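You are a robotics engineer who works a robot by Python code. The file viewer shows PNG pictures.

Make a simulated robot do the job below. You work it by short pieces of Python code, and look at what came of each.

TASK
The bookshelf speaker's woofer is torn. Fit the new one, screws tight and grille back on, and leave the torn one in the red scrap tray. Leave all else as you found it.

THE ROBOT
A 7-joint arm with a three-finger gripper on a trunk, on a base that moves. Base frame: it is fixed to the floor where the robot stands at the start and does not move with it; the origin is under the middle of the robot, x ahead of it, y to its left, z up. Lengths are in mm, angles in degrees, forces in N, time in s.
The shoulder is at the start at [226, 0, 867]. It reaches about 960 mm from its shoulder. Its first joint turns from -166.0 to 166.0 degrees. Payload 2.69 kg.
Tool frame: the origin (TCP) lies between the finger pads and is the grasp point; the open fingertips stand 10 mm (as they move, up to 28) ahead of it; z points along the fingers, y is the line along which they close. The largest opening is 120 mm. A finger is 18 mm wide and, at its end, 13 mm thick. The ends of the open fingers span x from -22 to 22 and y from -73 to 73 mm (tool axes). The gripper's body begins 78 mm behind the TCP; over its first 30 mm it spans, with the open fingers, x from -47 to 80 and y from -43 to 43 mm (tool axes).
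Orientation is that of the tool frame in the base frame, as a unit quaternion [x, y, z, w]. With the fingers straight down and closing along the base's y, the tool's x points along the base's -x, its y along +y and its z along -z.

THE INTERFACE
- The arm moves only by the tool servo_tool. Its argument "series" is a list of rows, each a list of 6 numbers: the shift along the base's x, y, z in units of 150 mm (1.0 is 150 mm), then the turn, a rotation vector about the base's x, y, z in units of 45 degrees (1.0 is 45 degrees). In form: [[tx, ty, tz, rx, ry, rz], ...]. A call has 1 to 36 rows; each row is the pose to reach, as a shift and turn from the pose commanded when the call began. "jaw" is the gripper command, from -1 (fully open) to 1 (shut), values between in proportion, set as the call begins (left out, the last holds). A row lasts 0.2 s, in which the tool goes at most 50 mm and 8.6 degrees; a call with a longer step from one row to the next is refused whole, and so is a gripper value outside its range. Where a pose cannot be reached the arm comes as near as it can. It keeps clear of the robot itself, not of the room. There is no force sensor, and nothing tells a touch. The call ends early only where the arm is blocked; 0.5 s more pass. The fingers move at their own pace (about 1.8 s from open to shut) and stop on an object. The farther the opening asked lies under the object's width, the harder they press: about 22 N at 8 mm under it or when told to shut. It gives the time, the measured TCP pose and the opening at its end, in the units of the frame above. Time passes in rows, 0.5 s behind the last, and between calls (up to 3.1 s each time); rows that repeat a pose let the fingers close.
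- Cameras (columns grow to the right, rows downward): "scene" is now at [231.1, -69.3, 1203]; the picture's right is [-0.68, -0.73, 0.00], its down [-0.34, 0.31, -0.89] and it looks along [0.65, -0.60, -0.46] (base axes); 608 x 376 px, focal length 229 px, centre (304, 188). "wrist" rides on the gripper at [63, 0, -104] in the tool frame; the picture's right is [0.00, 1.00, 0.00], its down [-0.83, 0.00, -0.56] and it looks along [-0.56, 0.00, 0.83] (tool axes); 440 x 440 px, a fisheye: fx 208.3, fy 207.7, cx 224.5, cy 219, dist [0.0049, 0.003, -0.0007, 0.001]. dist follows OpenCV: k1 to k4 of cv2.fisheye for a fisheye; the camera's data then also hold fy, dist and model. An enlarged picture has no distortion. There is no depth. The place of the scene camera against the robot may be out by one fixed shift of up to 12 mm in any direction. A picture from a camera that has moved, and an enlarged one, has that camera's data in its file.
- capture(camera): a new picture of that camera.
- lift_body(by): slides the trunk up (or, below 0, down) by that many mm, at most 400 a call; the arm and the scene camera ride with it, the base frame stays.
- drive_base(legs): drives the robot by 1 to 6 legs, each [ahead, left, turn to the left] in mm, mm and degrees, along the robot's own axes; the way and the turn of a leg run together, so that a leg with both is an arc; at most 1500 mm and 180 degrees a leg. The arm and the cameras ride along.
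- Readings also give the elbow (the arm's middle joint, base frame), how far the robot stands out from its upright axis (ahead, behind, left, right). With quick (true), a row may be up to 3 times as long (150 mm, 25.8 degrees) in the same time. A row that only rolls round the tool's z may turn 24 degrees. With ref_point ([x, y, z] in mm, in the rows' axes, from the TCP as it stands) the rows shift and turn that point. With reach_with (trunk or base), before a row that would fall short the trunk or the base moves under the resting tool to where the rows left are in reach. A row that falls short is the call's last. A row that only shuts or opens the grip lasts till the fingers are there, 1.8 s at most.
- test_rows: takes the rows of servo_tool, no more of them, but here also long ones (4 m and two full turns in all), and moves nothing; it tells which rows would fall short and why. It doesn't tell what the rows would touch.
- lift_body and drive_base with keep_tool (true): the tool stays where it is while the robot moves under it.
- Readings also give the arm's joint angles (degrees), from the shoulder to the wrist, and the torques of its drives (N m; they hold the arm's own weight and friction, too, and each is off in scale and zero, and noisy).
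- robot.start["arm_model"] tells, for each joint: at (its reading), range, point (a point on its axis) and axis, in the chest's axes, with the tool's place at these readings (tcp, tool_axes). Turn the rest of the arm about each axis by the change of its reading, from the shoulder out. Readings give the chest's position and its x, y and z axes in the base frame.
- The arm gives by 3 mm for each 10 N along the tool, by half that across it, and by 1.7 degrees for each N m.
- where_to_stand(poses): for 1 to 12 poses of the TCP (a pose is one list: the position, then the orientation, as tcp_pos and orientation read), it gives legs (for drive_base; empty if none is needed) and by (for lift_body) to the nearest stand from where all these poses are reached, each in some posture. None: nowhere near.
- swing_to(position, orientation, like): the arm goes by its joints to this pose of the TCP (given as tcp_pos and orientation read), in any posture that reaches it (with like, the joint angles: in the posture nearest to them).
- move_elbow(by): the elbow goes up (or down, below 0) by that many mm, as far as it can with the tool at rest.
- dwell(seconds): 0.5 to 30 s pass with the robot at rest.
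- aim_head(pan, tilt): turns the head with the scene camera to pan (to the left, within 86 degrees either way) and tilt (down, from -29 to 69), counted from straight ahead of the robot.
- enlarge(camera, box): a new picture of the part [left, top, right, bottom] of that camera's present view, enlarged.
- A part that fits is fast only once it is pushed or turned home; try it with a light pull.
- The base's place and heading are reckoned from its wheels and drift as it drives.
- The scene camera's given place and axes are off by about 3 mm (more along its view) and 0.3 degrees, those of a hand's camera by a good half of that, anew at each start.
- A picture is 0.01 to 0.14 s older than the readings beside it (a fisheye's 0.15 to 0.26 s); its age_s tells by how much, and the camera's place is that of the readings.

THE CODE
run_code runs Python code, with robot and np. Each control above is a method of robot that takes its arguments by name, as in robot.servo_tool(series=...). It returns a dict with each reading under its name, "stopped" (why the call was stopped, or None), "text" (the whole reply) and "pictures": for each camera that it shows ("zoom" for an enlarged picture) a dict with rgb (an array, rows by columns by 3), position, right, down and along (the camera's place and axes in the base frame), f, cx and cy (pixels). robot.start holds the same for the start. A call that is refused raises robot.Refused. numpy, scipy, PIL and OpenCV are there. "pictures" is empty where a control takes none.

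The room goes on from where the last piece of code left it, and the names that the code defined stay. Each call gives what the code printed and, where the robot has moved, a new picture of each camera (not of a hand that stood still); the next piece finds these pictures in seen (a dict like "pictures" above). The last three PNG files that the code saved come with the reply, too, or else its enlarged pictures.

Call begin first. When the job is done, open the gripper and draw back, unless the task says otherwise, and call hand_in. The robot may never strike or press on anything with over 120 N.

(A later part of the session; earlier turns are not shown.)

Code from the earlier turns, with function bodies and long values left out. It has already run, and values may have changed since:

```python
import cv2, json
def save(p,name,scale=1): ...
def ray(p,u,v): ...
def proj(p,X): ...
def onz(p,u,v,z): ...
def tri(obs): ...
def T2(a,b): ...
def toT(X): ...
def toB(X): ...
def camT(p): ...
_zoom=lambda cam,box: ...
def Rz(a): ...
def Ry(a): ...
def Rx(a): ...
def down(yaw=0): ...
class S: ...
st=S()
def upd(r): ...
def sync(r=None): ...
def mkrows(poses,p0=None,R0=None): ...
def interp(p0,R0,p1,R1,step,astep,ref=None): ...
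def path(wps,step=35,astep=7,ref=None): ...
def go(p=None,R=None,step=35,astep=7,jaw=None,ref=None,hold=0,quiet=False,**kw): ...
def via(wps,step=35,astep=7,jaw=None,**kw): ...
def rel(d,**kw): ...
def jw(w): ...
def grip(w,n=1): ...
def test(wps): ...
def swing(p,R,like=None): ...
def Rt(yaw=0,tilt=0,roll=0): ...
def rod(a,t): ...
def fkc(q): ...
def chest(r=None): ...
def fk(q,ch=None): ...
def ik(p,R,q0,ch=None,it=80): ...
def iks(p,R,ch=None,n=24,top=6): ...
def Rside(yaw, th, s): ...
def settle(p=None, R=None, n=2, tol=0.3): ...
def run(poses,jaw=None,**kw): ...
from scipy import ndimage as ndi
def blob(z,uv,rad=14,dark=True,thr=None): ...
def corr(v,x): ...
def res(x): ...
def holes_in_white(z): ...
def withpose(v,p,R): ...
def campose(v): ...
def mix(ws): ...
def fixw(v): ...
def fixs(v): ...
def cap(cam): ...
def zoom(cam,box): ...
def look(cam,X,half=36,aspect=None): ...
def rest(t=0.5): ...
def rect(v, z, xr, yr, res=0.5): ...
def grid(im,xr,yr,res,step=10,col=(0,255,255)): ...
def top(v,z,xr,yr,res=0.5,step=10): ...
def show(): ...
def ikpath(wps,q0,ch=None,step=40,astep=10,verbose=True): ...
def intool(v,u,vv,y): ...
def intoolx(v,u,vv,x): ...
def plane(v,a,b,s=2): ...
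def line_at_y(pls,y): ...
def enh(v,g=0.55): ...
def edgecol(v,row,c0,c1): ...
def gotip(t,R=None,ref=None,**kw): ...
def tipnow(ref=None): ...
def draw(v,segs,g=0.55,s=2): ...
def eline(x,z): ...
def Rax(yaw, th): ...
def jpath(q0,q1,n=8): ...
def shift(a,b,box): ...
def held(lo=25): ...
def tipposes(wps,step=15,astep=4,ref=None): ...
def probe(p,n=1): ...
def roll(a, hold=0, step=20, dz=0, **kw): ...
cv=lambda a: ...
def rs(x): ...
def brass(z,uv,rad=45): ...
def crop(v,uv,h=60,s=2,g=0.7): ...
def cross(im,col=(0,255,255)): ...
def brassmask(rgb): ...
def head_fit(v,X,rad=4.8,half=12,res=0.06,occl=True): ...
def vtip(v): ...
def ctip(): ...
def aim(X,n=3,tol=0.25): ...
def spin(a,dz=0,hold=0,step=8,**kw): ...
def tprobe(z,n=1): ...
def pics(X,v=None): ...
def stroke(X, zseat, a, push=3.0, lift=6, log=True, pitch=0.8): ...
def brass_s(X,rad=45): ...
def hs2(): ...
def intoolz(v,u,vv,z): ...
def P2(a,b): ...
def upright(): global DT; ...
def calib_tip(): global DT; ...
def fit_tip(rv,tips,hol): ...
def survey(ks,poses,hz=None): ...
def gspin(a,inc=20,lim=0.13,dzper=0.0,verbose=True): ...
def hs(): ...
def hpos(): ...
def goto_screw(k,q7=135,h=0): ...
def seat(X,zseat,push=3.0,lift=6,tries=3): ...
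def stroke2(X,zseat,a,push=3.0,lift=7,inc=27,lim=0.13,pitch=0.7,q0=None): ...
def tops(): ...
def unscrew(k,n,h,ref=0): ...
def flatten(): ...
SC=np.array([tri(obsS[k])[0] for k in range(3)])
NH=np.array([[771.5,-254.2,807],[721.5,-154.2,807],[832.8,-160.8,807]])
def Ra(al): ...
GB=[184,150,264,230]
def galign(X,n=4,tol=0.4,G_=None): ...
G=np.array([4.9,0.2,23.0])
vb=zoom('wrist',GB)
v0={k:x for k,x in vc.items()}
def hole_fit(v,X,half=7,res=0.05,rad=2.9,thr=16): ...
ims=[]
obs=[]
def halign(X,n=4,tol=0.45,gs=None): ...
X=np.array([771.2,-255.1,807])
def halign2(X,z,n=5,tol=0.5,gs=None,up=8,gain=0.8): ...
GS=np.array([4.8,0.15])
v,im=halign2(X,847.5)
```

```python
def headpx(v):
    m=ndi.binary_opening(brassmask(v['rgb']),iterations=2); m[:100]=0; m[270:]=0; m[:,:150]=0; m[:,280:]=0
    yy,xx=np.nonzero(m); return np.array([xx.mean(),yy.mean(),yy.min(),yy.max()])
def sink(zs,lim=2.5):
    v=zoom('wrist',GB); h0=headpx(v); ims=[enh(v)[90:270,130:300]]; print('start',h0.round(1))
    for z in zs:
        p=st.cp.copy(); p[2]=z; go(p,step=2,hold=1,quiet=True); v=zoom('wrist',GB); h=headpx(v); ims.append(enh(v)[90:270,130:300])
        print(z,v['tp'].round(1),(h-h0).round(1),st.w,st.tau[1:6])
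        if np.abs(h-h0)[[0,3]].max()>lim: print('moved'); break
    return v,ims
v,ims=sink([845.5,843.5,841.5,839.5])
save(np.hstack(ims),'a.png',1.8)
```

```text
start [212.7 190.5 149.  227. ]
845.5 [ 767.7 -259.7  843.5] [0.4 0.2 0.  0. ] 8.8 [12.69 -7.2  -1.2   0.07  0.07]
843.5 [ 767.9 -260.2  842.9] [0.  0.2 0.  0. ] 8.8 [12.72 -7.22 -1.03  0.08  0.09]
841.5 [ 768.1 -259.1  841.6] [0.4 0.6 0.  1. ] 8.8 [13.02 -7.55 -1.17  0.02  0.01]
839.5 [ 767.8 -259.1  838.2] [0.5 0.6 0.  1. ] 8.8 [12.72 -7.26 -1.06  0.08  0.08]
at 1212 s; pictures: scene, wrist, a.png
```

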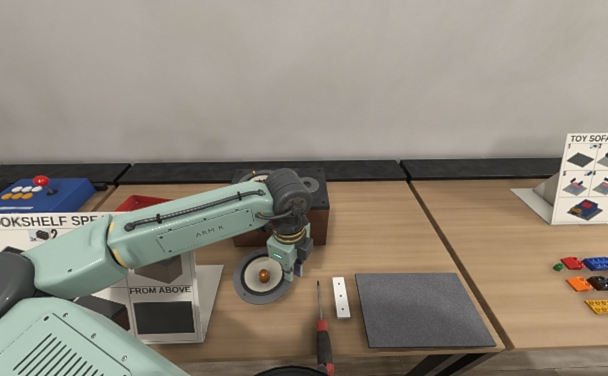

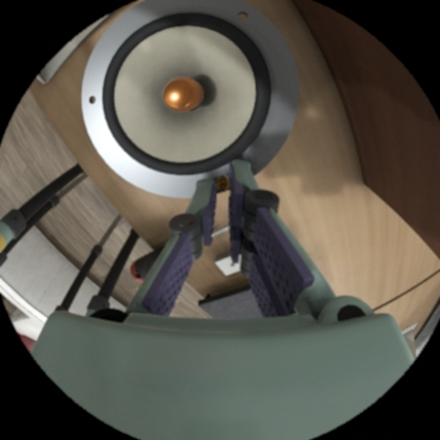

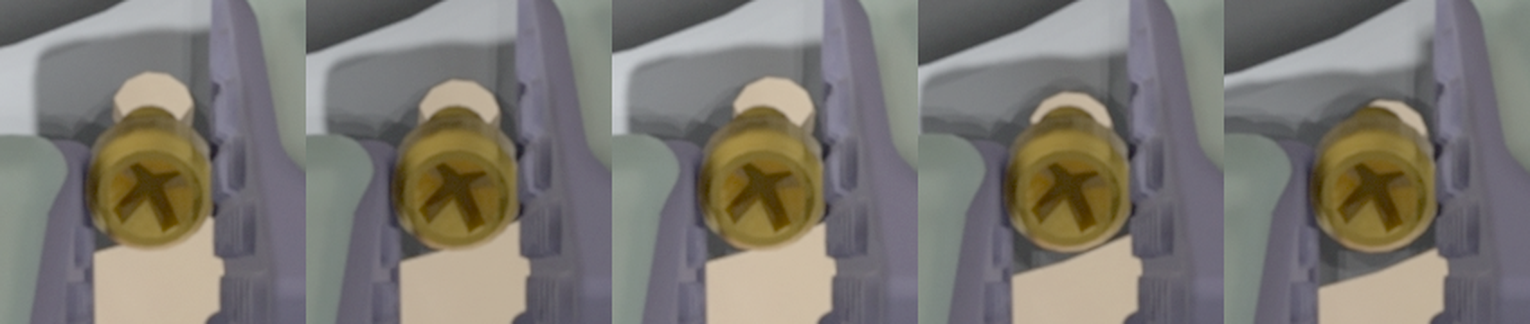

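```python
v,ims=sink([837.8,836.5])
rest(); v=zoom('wrist',GB); print(v['tp'],st.tau)
s=look('scene',st.p+st.R@G,half=18)
save(np.hstack(ims+[enh(v)[90:270,130:300]]),'a.png',1.8); save(enh(s),'b.png',1.5)
```

```text
start [213.  191.1 149.  228. ]
837.8 [ 767.5 -259.2  837. ] [0.1 0.2 0.  0. ] 8.8 [12.82 -7.34 -0.89  0.05  0.09]
836.5 [ 767.1 -259.8  836. ] [0.3 0.6 2.  0. ] 8.8 [12.96 -7.1  -1.37 -0.05 -0.07]
[ 767.16 -259.84  836.01] [ 0.5  13.33 -7.42 -1.19 -0.02  0.01 -0.03]
at 1214 s; pictures: scene, wrist, a.png, b.png
```

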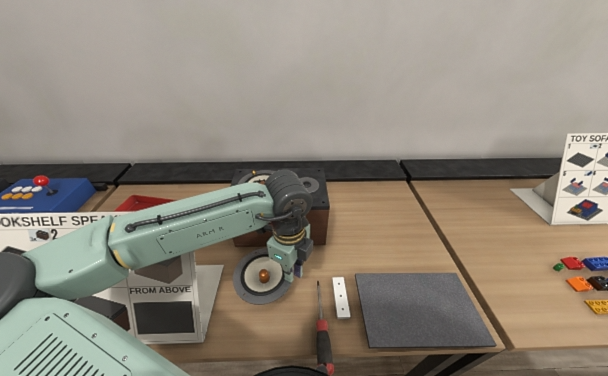

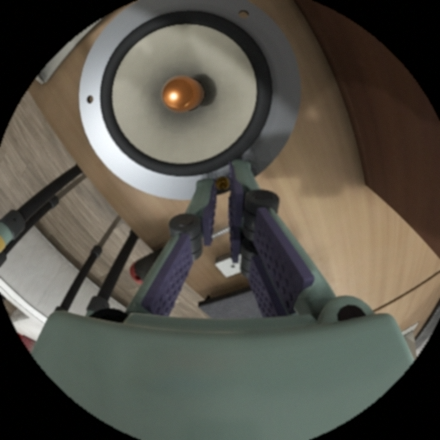

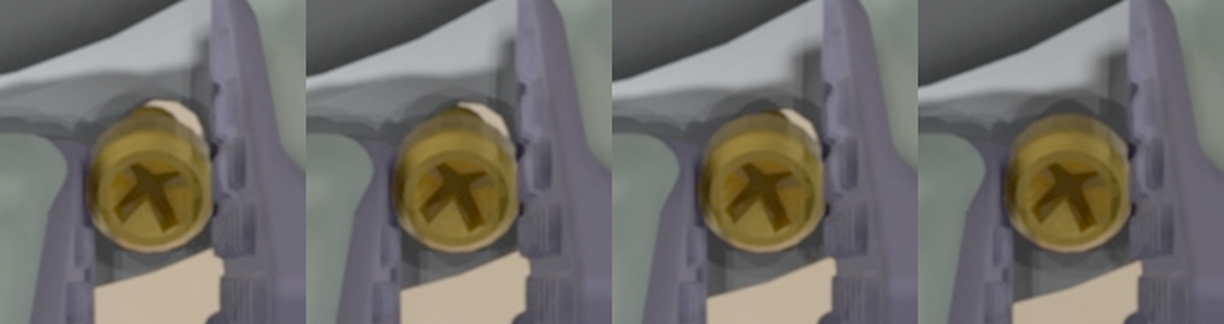

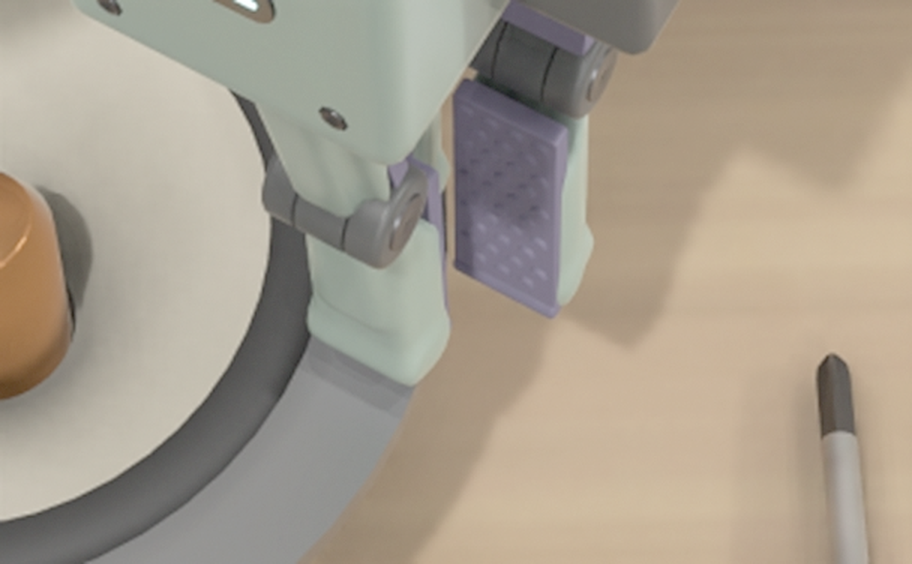

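```python
grip(15,4); rest(); va=zoom('wrist',GB)
rel([0,0,10],step=3,quiet=True); rel([0,0,30],step=10,hold=1); rest()
vb=zoom('wrist',GB)
s=look('scene',X,half=18)
save(np.hstack([enh(va),enh(vb)]),'a.png',1.5); save(enh(s),'b.png',1.5)
```

```text
t 1214.8 p [ 766.6 -260.5  835.8] err [-1.6 -0.  -0.7] rerr [0.1 0.1 0. ] w 14.6 q [-74.  96.  83. 139. -99. -91.  53.] elb [ 586.   52. 1066.] 
t 1217.4 p [ 768.9 -259.9  876. ] err [ 0.7  0.7 -0.5] rerr [0.1 0.1 0. ] w 14.6 q [ -74.   98.   76.  137. -105.  -94.   53.] elb [ 586.   49. 1081.]
at 1218 s; pictures: scene, wrist, a.png, b.png
```

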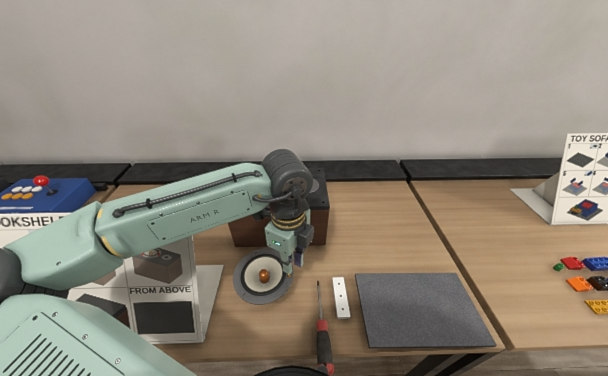

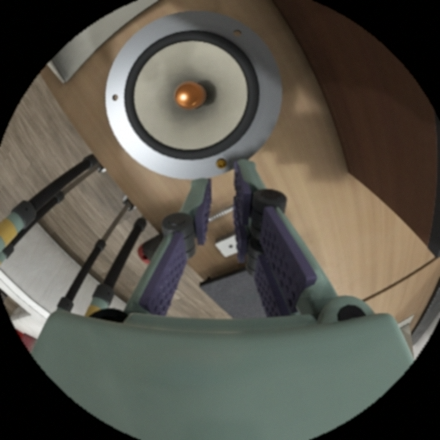

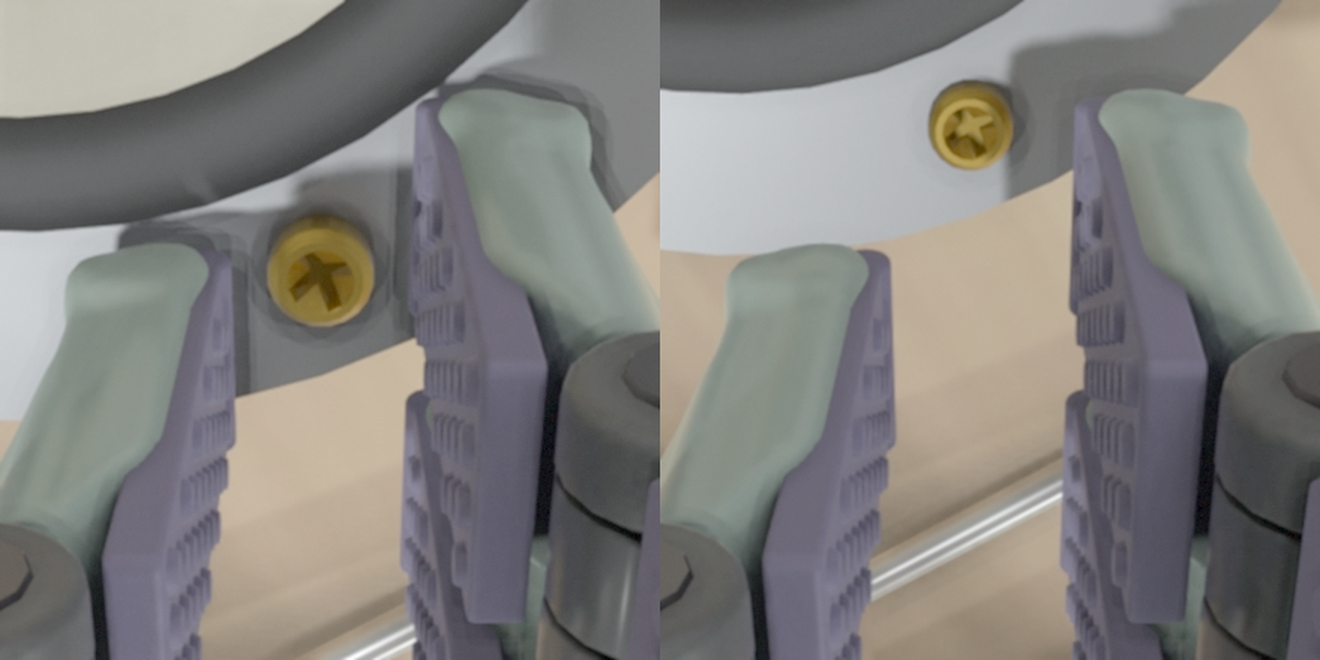

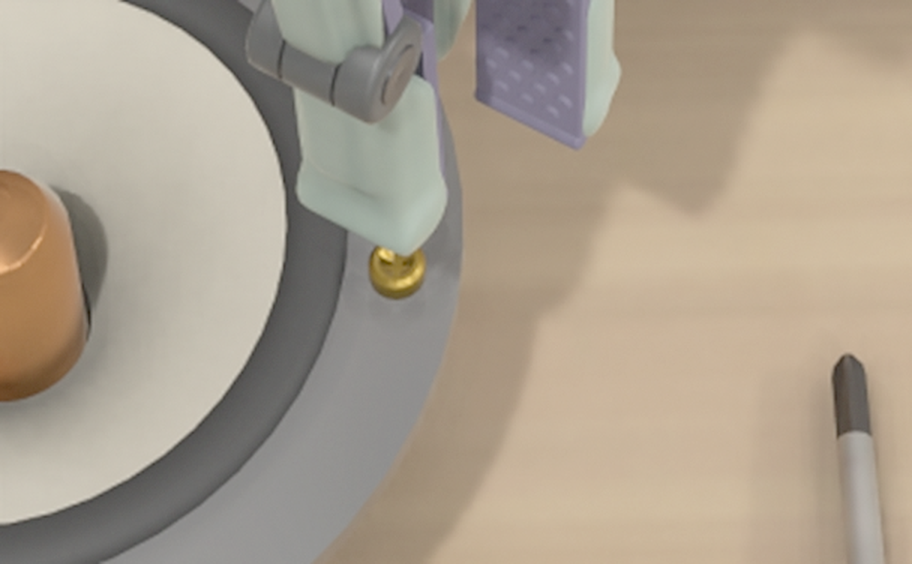

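```python
def turn_to(p,al0,al1,n=None,step=30):
    # straight line + yaw from al0 to al1 (unwrapped)
    p0=st.cp.copy(); n=n or int(max(np.ceil(abs(al1-al0)/7),np.ceil(np.linalg.norm(np.array(p)-p0)/step),1))
    ps=[(p0+(np.array(p)-p0)*i/n,Ra(al0+(al1-al0)*i/n)) for i in range(1,n+1)]
    r=run(ps); show(); return r
p=st.cp.copy(); p[2]=985; go(p,step=25,jaw=jw(18),quiet=True)
al=187.5; R=Ra(al); tgt=SC[2]-R@G; tgt[2]=985
turn_to(tgt,62,al)
p=tgt.copy(); p[2]=956; go(p,step=10,hold=1); 
v,im=galign(SC[2],n=0)
save(im,'a.png',1.3); save(enh(v),'b.png',1.5)
```

```text
t 1223.3 p [1048.4 -132.6  981.8] err [ 0.   0.7 -3.2] rerr [-0.4  0.   0.3] w 17.7 q [ -49.  112.   91.   66. -111.  -97.  -26.] elb [ 699.  -54. 1157.] 
t 1224.3 p [1048.4 -132.8  953.3] err [-0.1  0.6 -2.7] rerr [-0.2 -0.1  0.1] w 17.7 q [ -49.  110.   93.   69. -110.  -94.  -26.] elb [ 698.  -49. 1148.] 
   off [0.76 0.59] in tool [ 4.11  0.75 33.89] r 4.53
at 1225 s; pictures: scene, wrist, a.png, b.png
```

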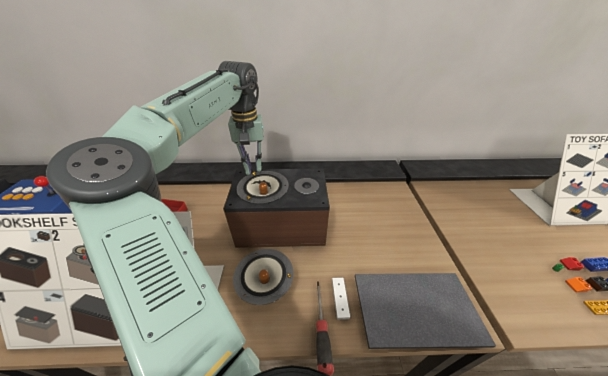

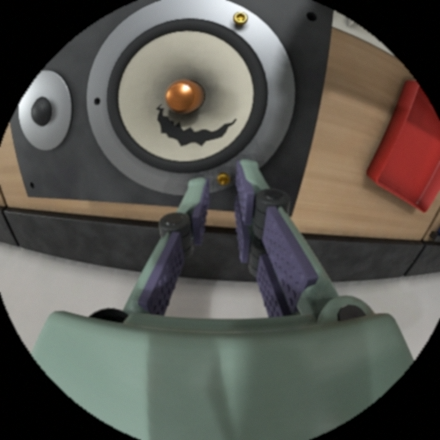

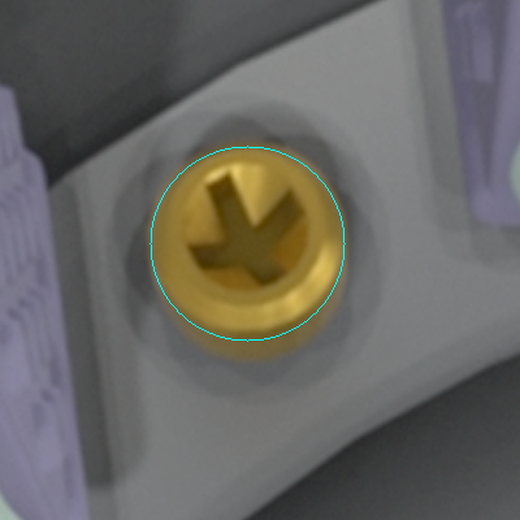

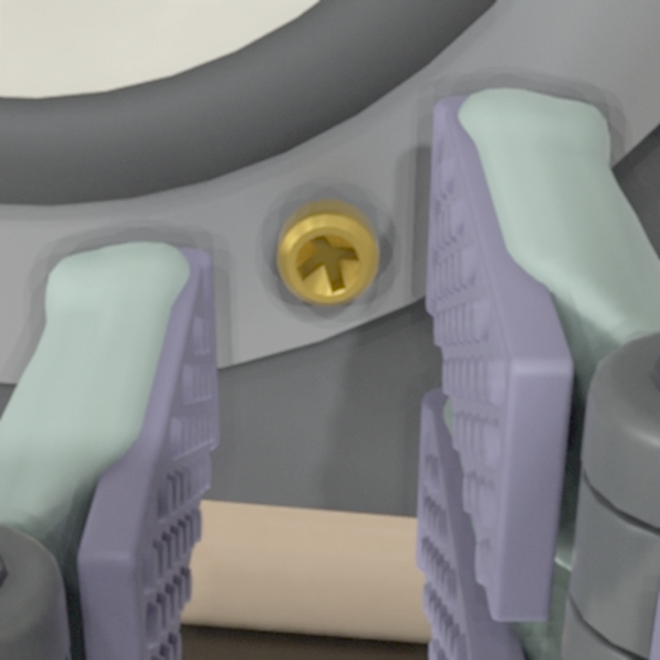

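```python
grip(15,2)
def down_to(zact,X,steps=(6,3,0)):
    rest(); dz=st.p[2]-st.cp[2]
    for s_ in steps:
        p=st.cp.copy(); p[2]=zact+s_-dz; go(p,step=2,hold=1,quiet=True); rest()
        v=zoom('wrist',GB); h=headpx(v); print(p.round(1),v['tp'].round(1),h.round(1),st.tau[1:6])
        dz=0.5*dz+0.5*(v['tp'][2]-p[2])
    return v
v=down_to(943.5,SC[2])
v,im=galign(SC[2],n=0)
save(im,'a.png',1.3); save(np.hstack([enh(v),enh(va)]),'b.png',1.5)
```

```text
t 1225.3 p [1048.3 -132.8  953.6] err [-0.1  0.5 -2.4] rerr [-0.3 -0.2  0.1] w 14.8 q [ -49.  110.   93.   69. -110.  -94.  -26.] elb [ 698.  -49. 1148.] 
[1048.4 -133.4  951.9] [1048.  -133.8  951. ] [218.2 178.6 144.  212. ] [23.   -8.34 -2.7   0.   -0.01]
[1048.4 -133.4  948.1] [1048.7 -133.8  946.8] [218.5 188.9 153.  224. ] [23.09 -8.09 -2.95  0.    0.  ]
[1048.4 -133.4  945. ] [1048.7 -132.1  943.2] [211.5 199.4 163.  235. ] [23.57 -8.24 -2.61 -0.03  0.  ]
   off [ 0.59 -0.18] in tool [ 4.34 -0.06 23.45] r 4.52
at 1230 s; pictures: scene, wrist, a.png, b.png
```

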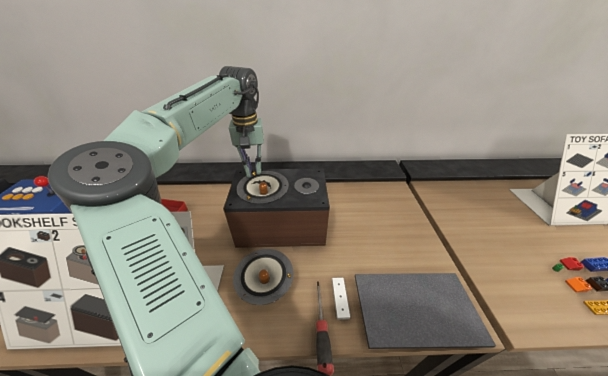

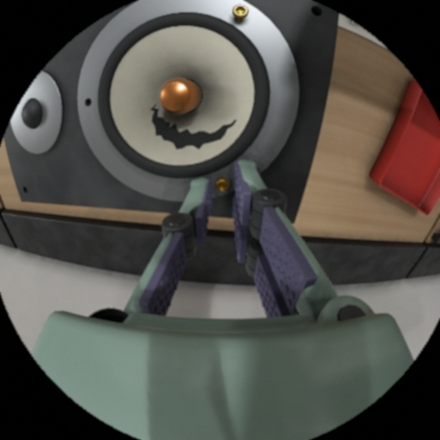

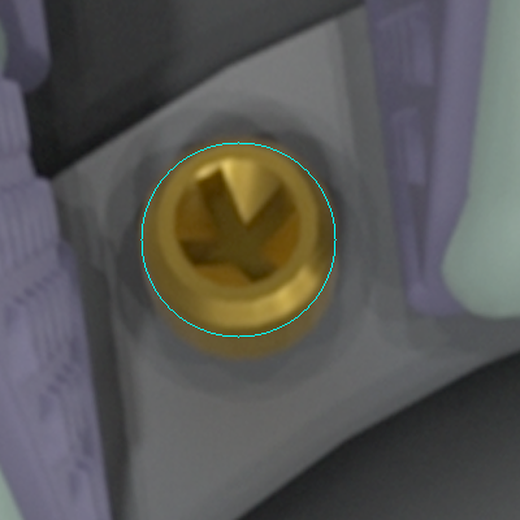

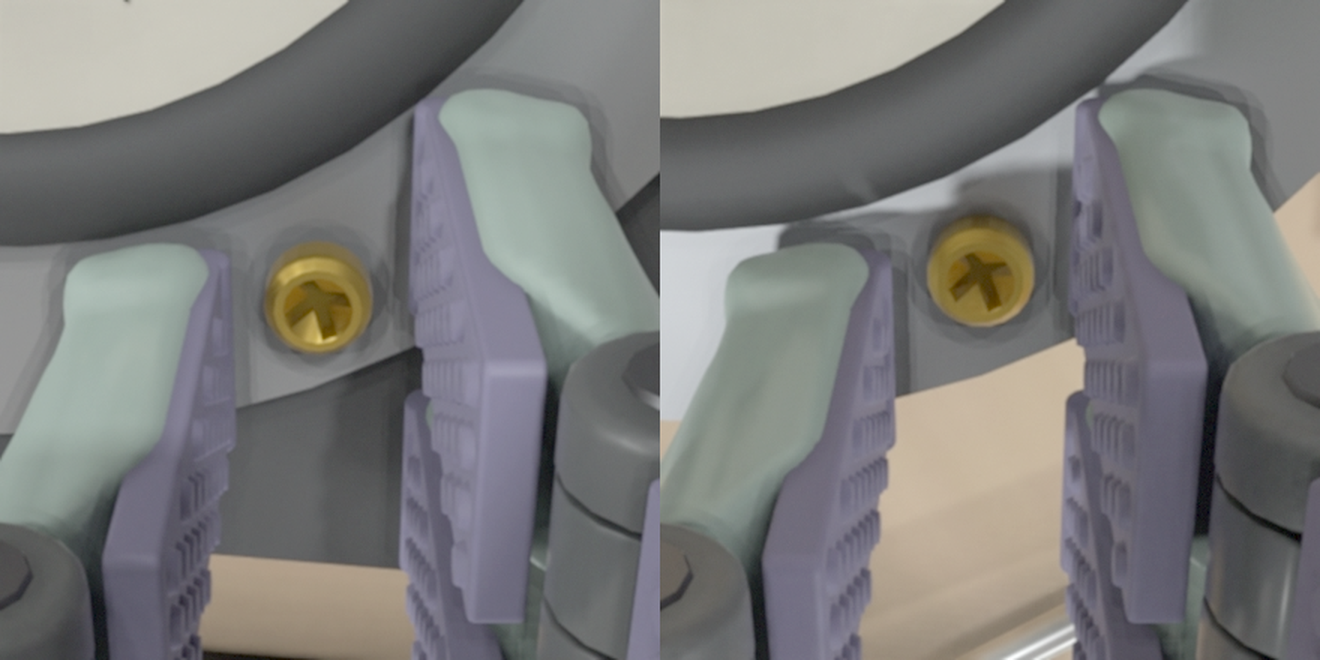

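```python
d=st.cR@np.array([-0.6,0,0]); rel([d[0],d[1],0.4],step=2,hold=1); rest()
v=zoom('wrist',GB); print(headpx(v).round(1))
save(enh(v),'b.png',1.5)
```

```text
t 1230.9 p [1048.8 -131.6  944. ] err [-0.3  1.7 -1.4] rerr [-0.3 -0.2  0.1] w 14.8 q [ -50.  110.   93.   69. -110.  -94.  -27.] elb [ 699.  -46. 1143.] 
[211.8 195.4 159.  231. ]
at 1231 s; pictures: scene, wrist, b.png
```

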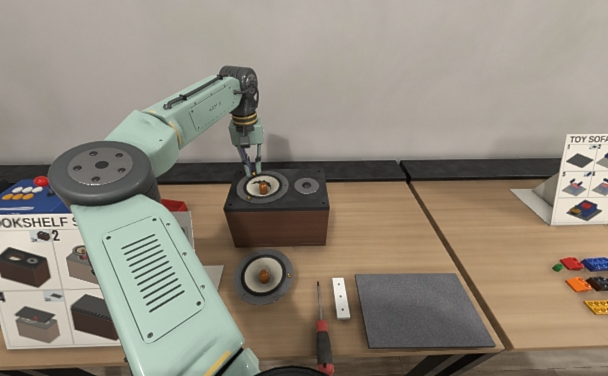

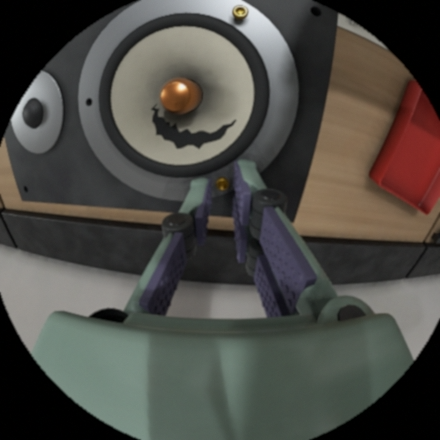

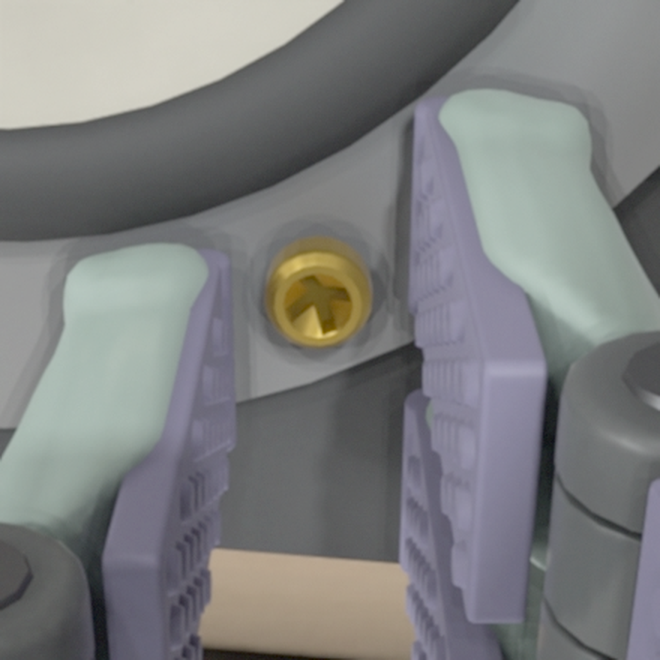

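```python
grip(0,5); rest(); v1=zoom('wrist',GB); print(headpx(v1).round(1),st.w)
save(np.hstack([enh(v1),enh(v0)]),'b.png',1.5)
```

```text
t 1233.0 p [1048.8 -131.8  943.9] err [-0.2  1.5 -1.5] rerr [-0.3 -0.2  0.1] w 8.9 q [ -50.  110.   93.   69. -110.  -94.  -27.] elb [ 699.  -46. 1143.] 
[213.2 196.5 160.  232. ] 8.9
at 1234 s; pictures: scene, wrist, b.png
```

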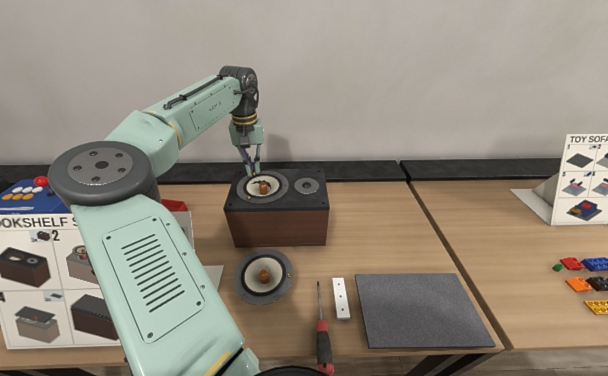

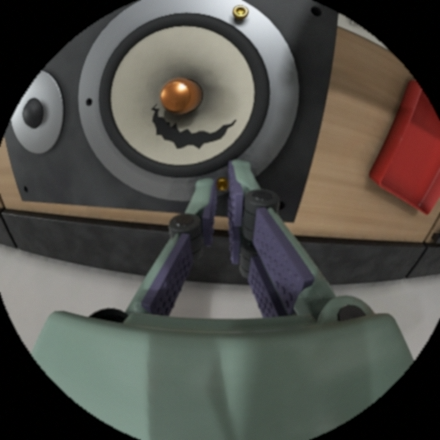

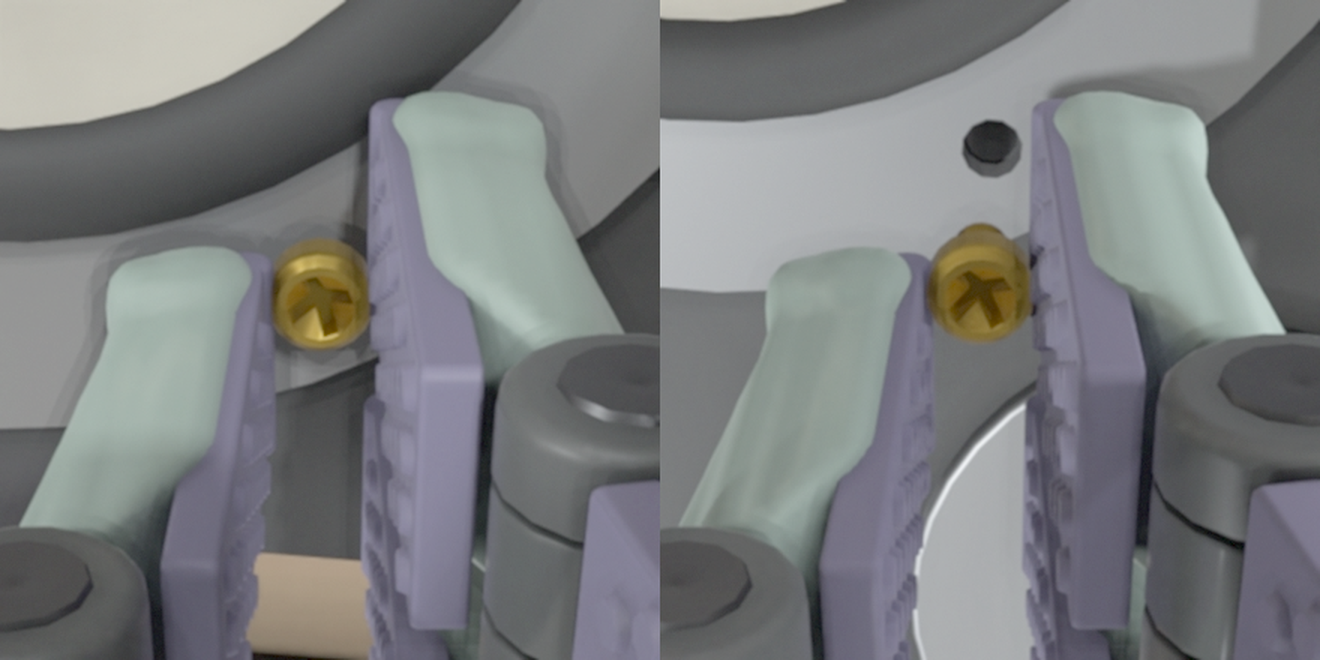

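```python
d=(st.p-st.cp); rel([0,0.8,4],step=1,hold=1); va=zoom('wrist',GB); print(headpx(va).round(1))
rel([0,0,8],step=2,hold=1); rest(); vb=zoom('wrist',GB); print(headpx(vb).round(1))
print('old hole ref',(vb['tR'].T@(hole_fit(vb,np.r_[SC[2][:2],914.8],rad=3.0)[0]-vb['tp'])).round(2))
rel([0,0,18],step=4,hold=1); vc=zoom('wrist',GB); print(headpx(vc).round(1))
save(np.hstack([enh(vb),enh(vc)]),'a.png',1.5)
```

```text
t 1234.8 p [1049.5 -131.4  947.1] err [ 0.4  1.  -2.3] rerr [-0.3 -0.2  0.1] w 8.9 q [ -50.  110.   93.   69. -110.  -94.  -26.] elb [ 700.  -43. 1147.] 
[213.  194.2 151.  232. ]
t 1235.9 p [1049.3 -131.5  954. ] err [ 0.2  1.  -3.4] rerr [-0.3 -0.3  0.1] w 8.9 q [ -49.  110.   93.   68. -110.  -95.  -26.] elb [ 701.  -48. 1149.] 
[213.2 194.3 150.  232. ]
old hole ref [ 5.07 -0.4  39.83]
t 1237.8 p [1050.8 -132.9  975. ] err [ 1.7 -0.5 -0.4] rerr [-0.3 -0.3  0.1] w 8.9 q [ -49.  111.   92.   66. -110.  -97.  -26.] elb [ 703.  -55. 1156.] 
[213.2 194.8 152.  232. ]
at 1238 s; pictures: scene, wrist, a.png
```

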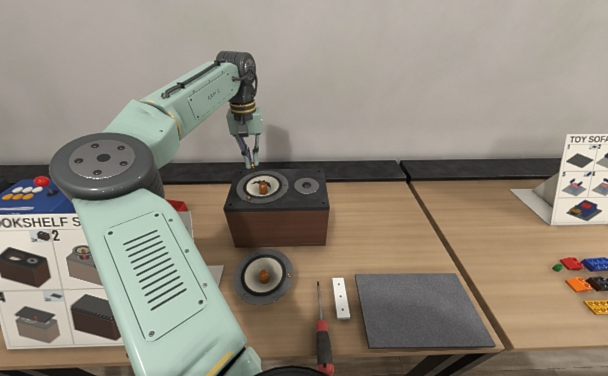

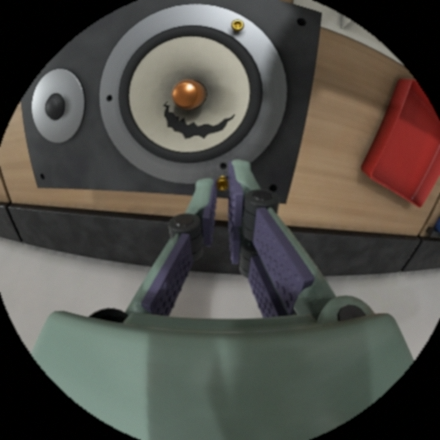

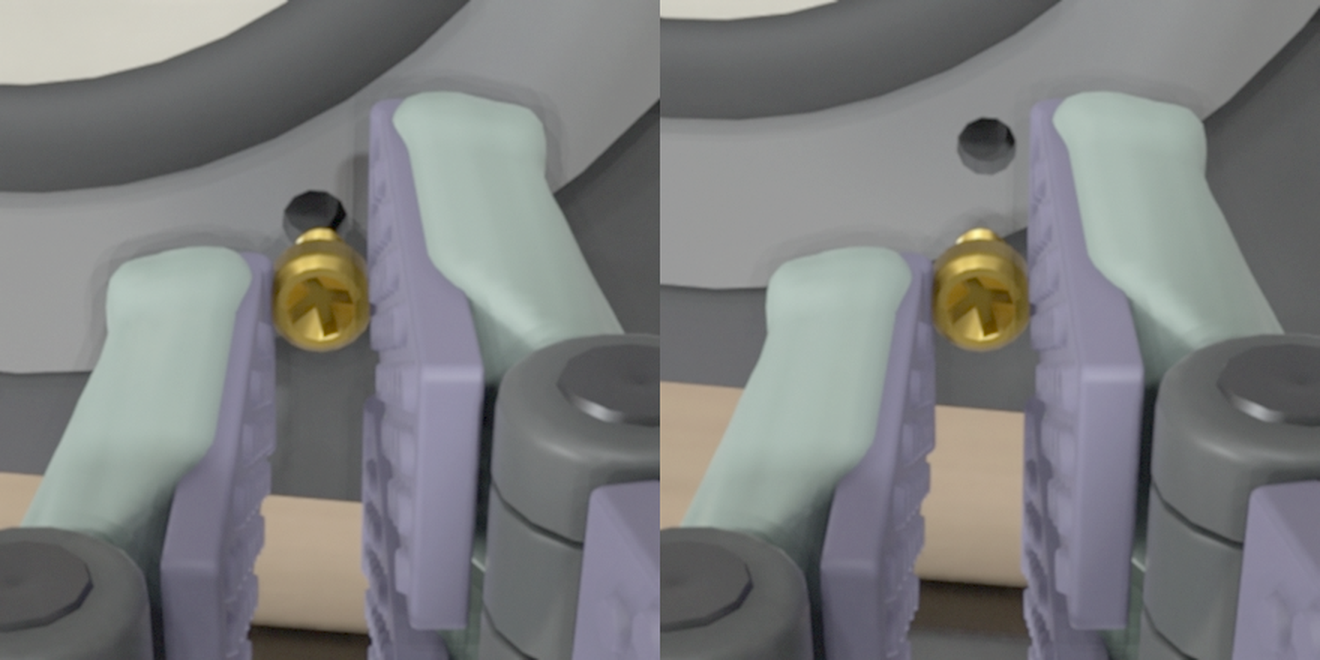

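```python
GS=np.array([4.3,-0.1])
X=np.array([832.4,-161.3,807])
al=182; R=Ra(al); tgt=X-R@np.r_[GS,0]; tgt[2]=985
rel([0,0,10],step=6,quiet=True)
go(tgt,R,step=20,astep=3)
go(tgt-[0,0,60],R,step=15)
go(tgt-[0,0,115],R,step=15,hold=1); rest()
v=zoom('wrist',GB); c,im=hole_fit(v,X,rad=3.0); print(c,(v['tR'].T@(c-v['tp'])).round(2),headpx(v).round(1))
save(im,'a.png',1.3); save(enh(v),'b.png',1.5)
```

```text
t 1241.4 p [ 836.2 -160.5  984.6] err [-0.5  0.6 -0.4] rerr [ 0.  -0.1 -0.1] w 8.9 q [ -81.  112.   73.  115. -117.  -95.  -40.] elb [ 541.   36. 1171.] 
t 1242.5 p [ 837.7 -161.8  923.7] err [ 1.  -0.7 -1.3] rerr [ 0.   0.  -0.1] w 8.9 q [ -80.  108.   79.  119. -111.  -90.  -42.] elb [ 544.   48. 1146.] 
t 1243.7 p [ 836.1 -161.7  870.8] err [-0.6 -0.7  0.8] rerr [ 0.  -0.1 -0.1] w 8.9 q [ -80.  105.   85.  122. -105.  -86.  -44.] elb [ 546.   53. 1119.] 
[ 833.25 -162.55  807.  ] [ 2.98 -0.27 63.4 ] [213.1 195.6 153.  234. ]
at 1244 s; pictures: scene, wrist, a.png, b.png
```

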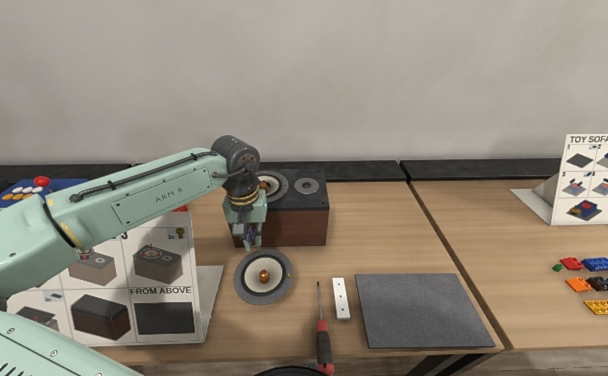

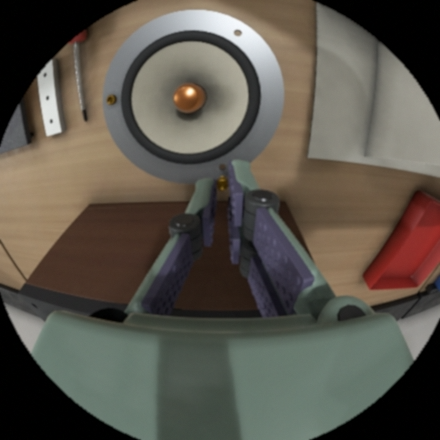

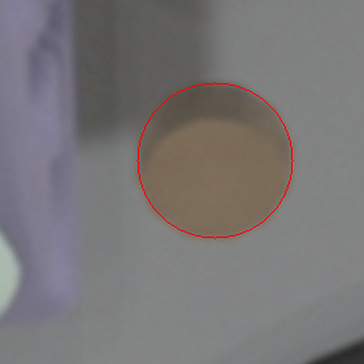

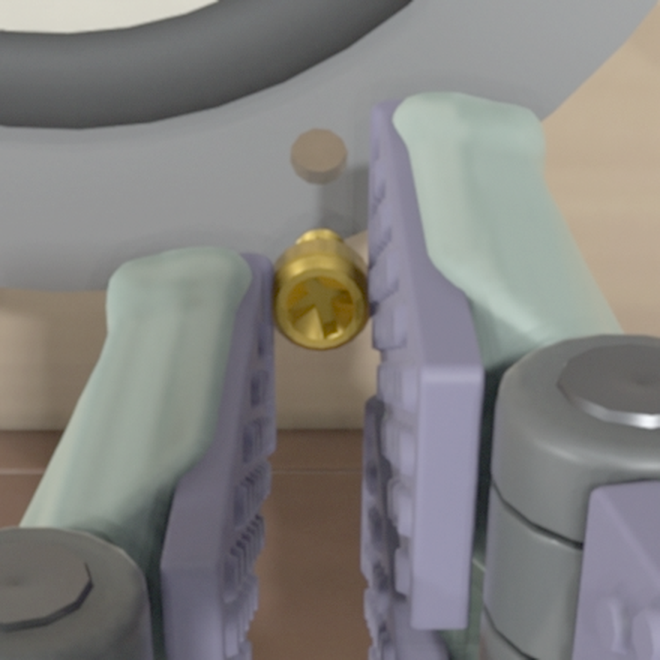

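```python
X=np.array([833.2,-162.3,807]); p=st.cp.copy(); p[0]+=0.8; p[1]-=0.3; go(p,step=3,quiet=True)
v,im=halign2(X,847.0)
save(im,'a.png',1.3); save(enh(v),'b.png',1.5)
```

```text
cmd [ 837.49 -161.35  847.  ] hole [ 832.15 -161.1   807.  ] in tool [ 3.87 -0.11 38.45]
at 1248 s; pictures: scene, wrist, a.png, b.png
```

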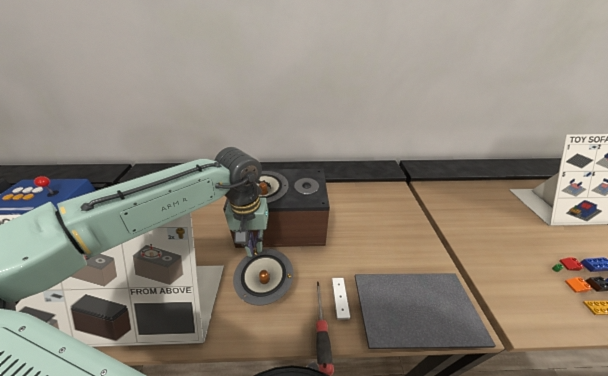

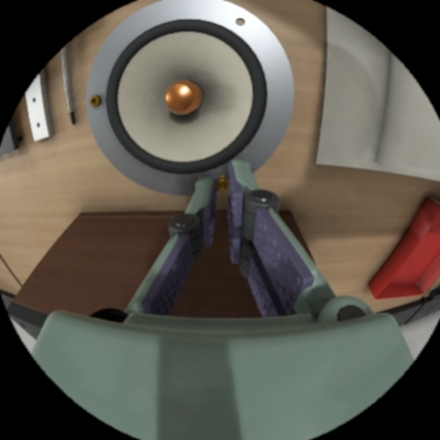

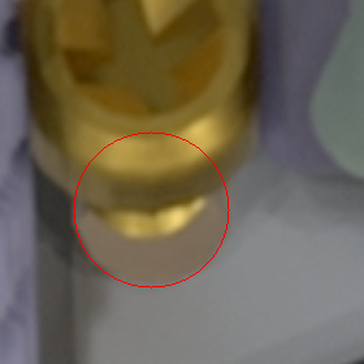

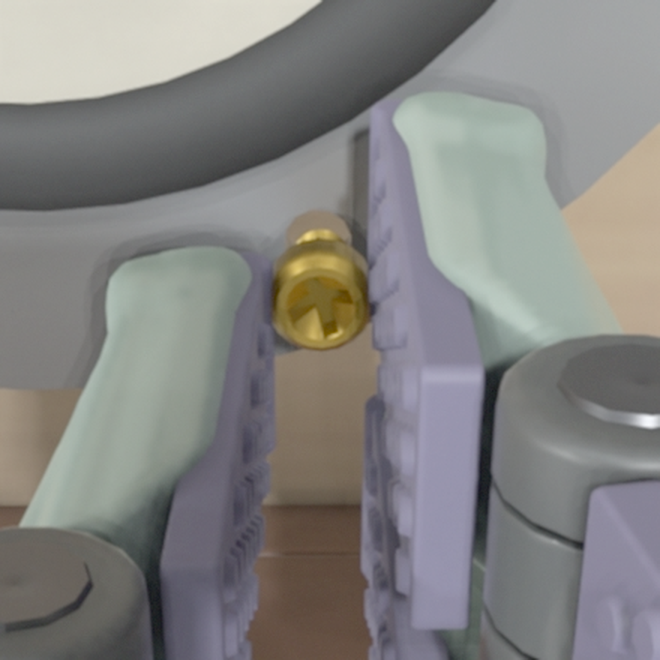

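```python
st.cp=st.cp+0
go(st.cp+[0.3,0,-1.5],step=2,hold=1,quiet=True)
v,ims=sink([844,842,840,838])
rest(); v=zoom('wrist',GB); print(v['tp'])
save(np.hstack(ims+[enh(v)[90:270,130:300]]),'a.png',1.6)
```

```text
start [213.1 194.8 151.  234. ]
844 [ 838.  -161.3  843.5] [ 0.  -0.1  0.   0. ] 8.9 [14.89 -8.51 -2.    0.01  0.01]
842 [ 838.2 -161.3  841.4] [0.  0.1 0.  0. ] 8.9 [15.14 -8.59 -1.41  0.08  0.04]
840 [ 838.  -161.4  840.3] [ 0.1  0.   1.  -1. ] 8.9 [14.63 -8.23 -1.48  0.07  0.09]
838 [ 837.7 -161.9  837.8] [ 0.2  1.   3.  -1. ] 8.9 [14.81 -8.49 -1.48  0.04  0.04]
[ 837.76 -161.91  837.85]
at 1251 s; pictures: scene, wrist, a.png
```

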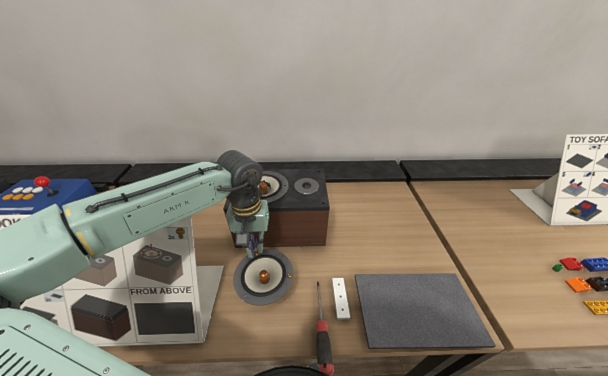

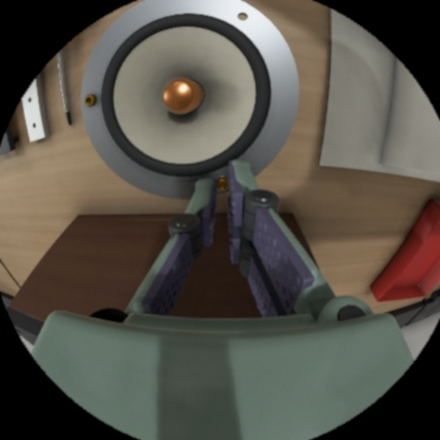

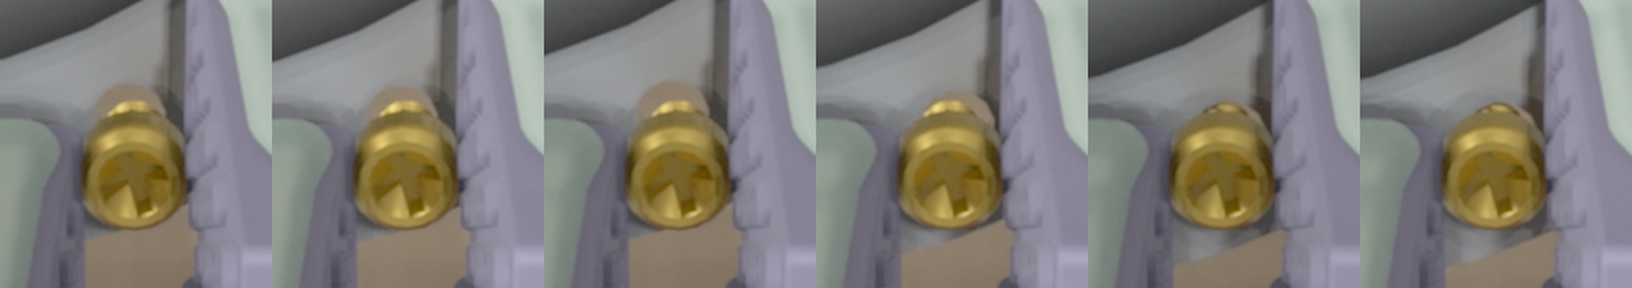

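```python
v,ims=sink([836.5])
grip(15,4); rest(); va=zoom('wrist',GB)
rel([0,0,10],step=3,quiet=True); rel([0,0,30],step=10,hold=1); rest()
vb=zoom('wrist',GB)
save(np.hstack([enh(va),enh(vb)]),'a.png',1.5)
# j7 for the third screw
for al in [300,307,313,-47,-53,-60]:
    pass
print(st.q)
```

```text
start [213.4 196.  155.  233. ]
836.5 [ 838.9 -162.3  835.8] [-0.   0.7  4.  -1. ] 8.9 [14.92 -8.51 -1.28  0.05  0.06]
t 1252.4 p [ 839.4 -162.8  836.4] err [ 1.6 -1.4 -0.1] rerr [ 0.  -0.1 -0.1] w 14.8 q [ -79.  103.   90.  123. -101.  -83.  -44.] elb [ 550.   54. 1104.] 
t 1255.0 p [ 836.3 -160.9  874.7] err [-1.5  0.5 -1.8] rerr [ 0.  -0.1 -0.1] w 14.8 q [ -80.  106.   85.  122. -106.  -86.  -43.] elb [ 544.   50. 1122.] 
[ -79.9  105.7   84.8  121.7 -106.1  -86.1  -43.2]
at 1255 s; pictures: scene, wrist, a.png
```

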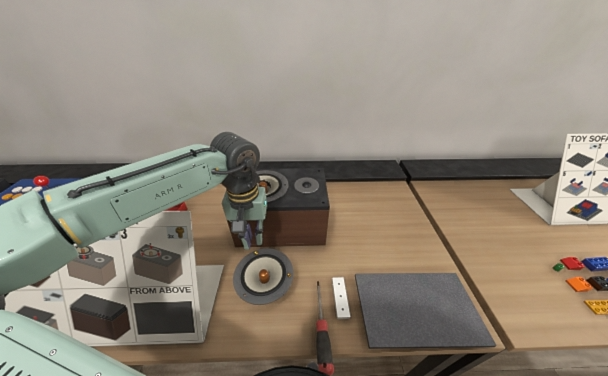

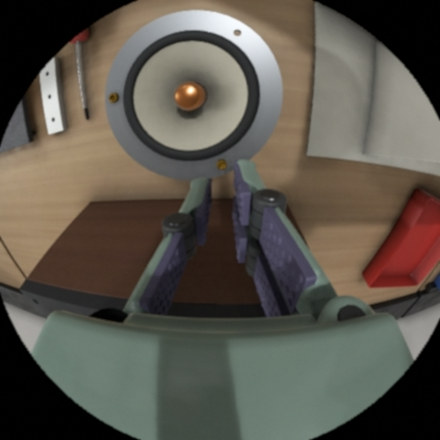

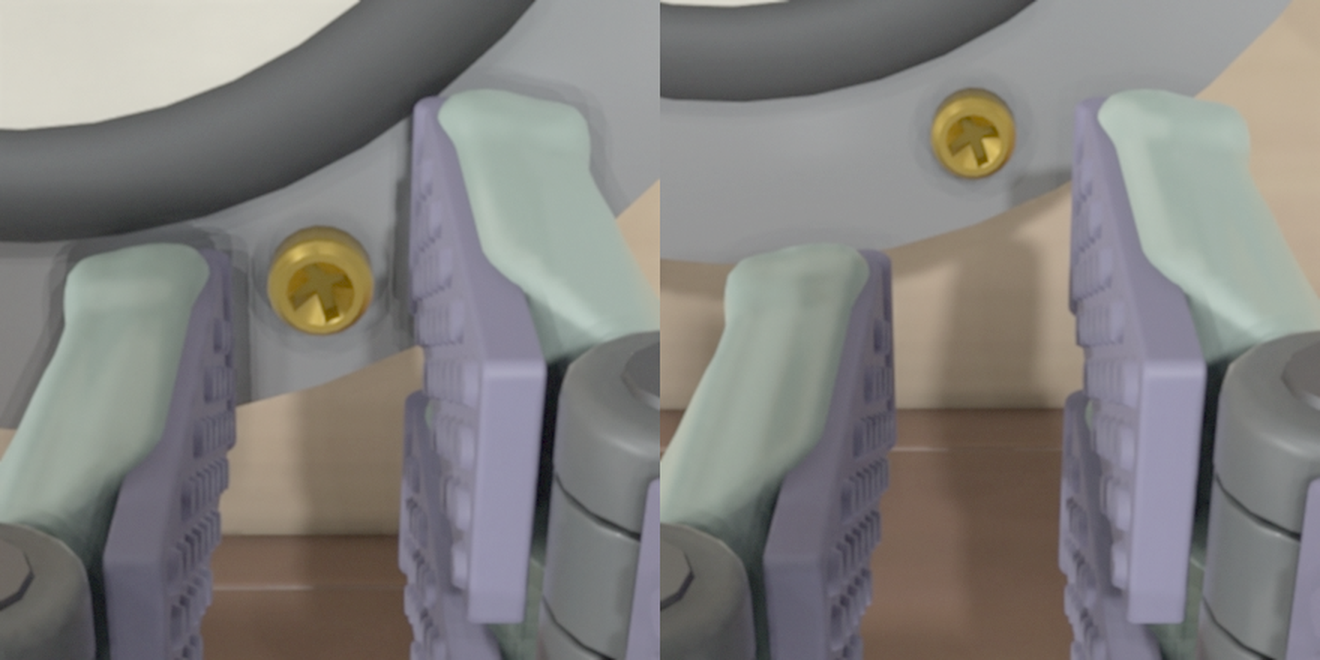

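```python
p=st.cp.copy(); p[2]=985; go(p,step=25,jaw=jw(18),quiet=True)
al=307.3; R=Ra(al); tgt=SC[1]-R@G; tgt[2]=985
turn_to(tgt,182,al)
p=tgt.copy(); p[2]=956; go(p,step=10,hold=1); 
v,im=galign(SC[1],n=0)
save(im,'a.png',1.3); save(enh(v),'b.png',1.5)
```

```text
t 1260.9 p [ 930.9 -133.9  983.3] err [ 1.   0.5 -1.7] rerr [0.  0.1 0.2] w 17.9 q [ -68.  112.   81.   95. -113.  -96. -157.] elb [ 605.   13. 1168.] 
t 1261.9 p [ 932.2 -135.3  954.5] err [ 2.3 -0.9 -1.5] rerr [0. 0. 0.] w 17.9 q [ -69.  110.   83.   98. -111.  -94. -158.] elb [ 606.   21. 1156.] 
   off [-3.29  0.39] in tool [ 2.6   2.58 34.54] r 4.59
at 1262 s; pictures: scene, wrist, a.png, b.png
```

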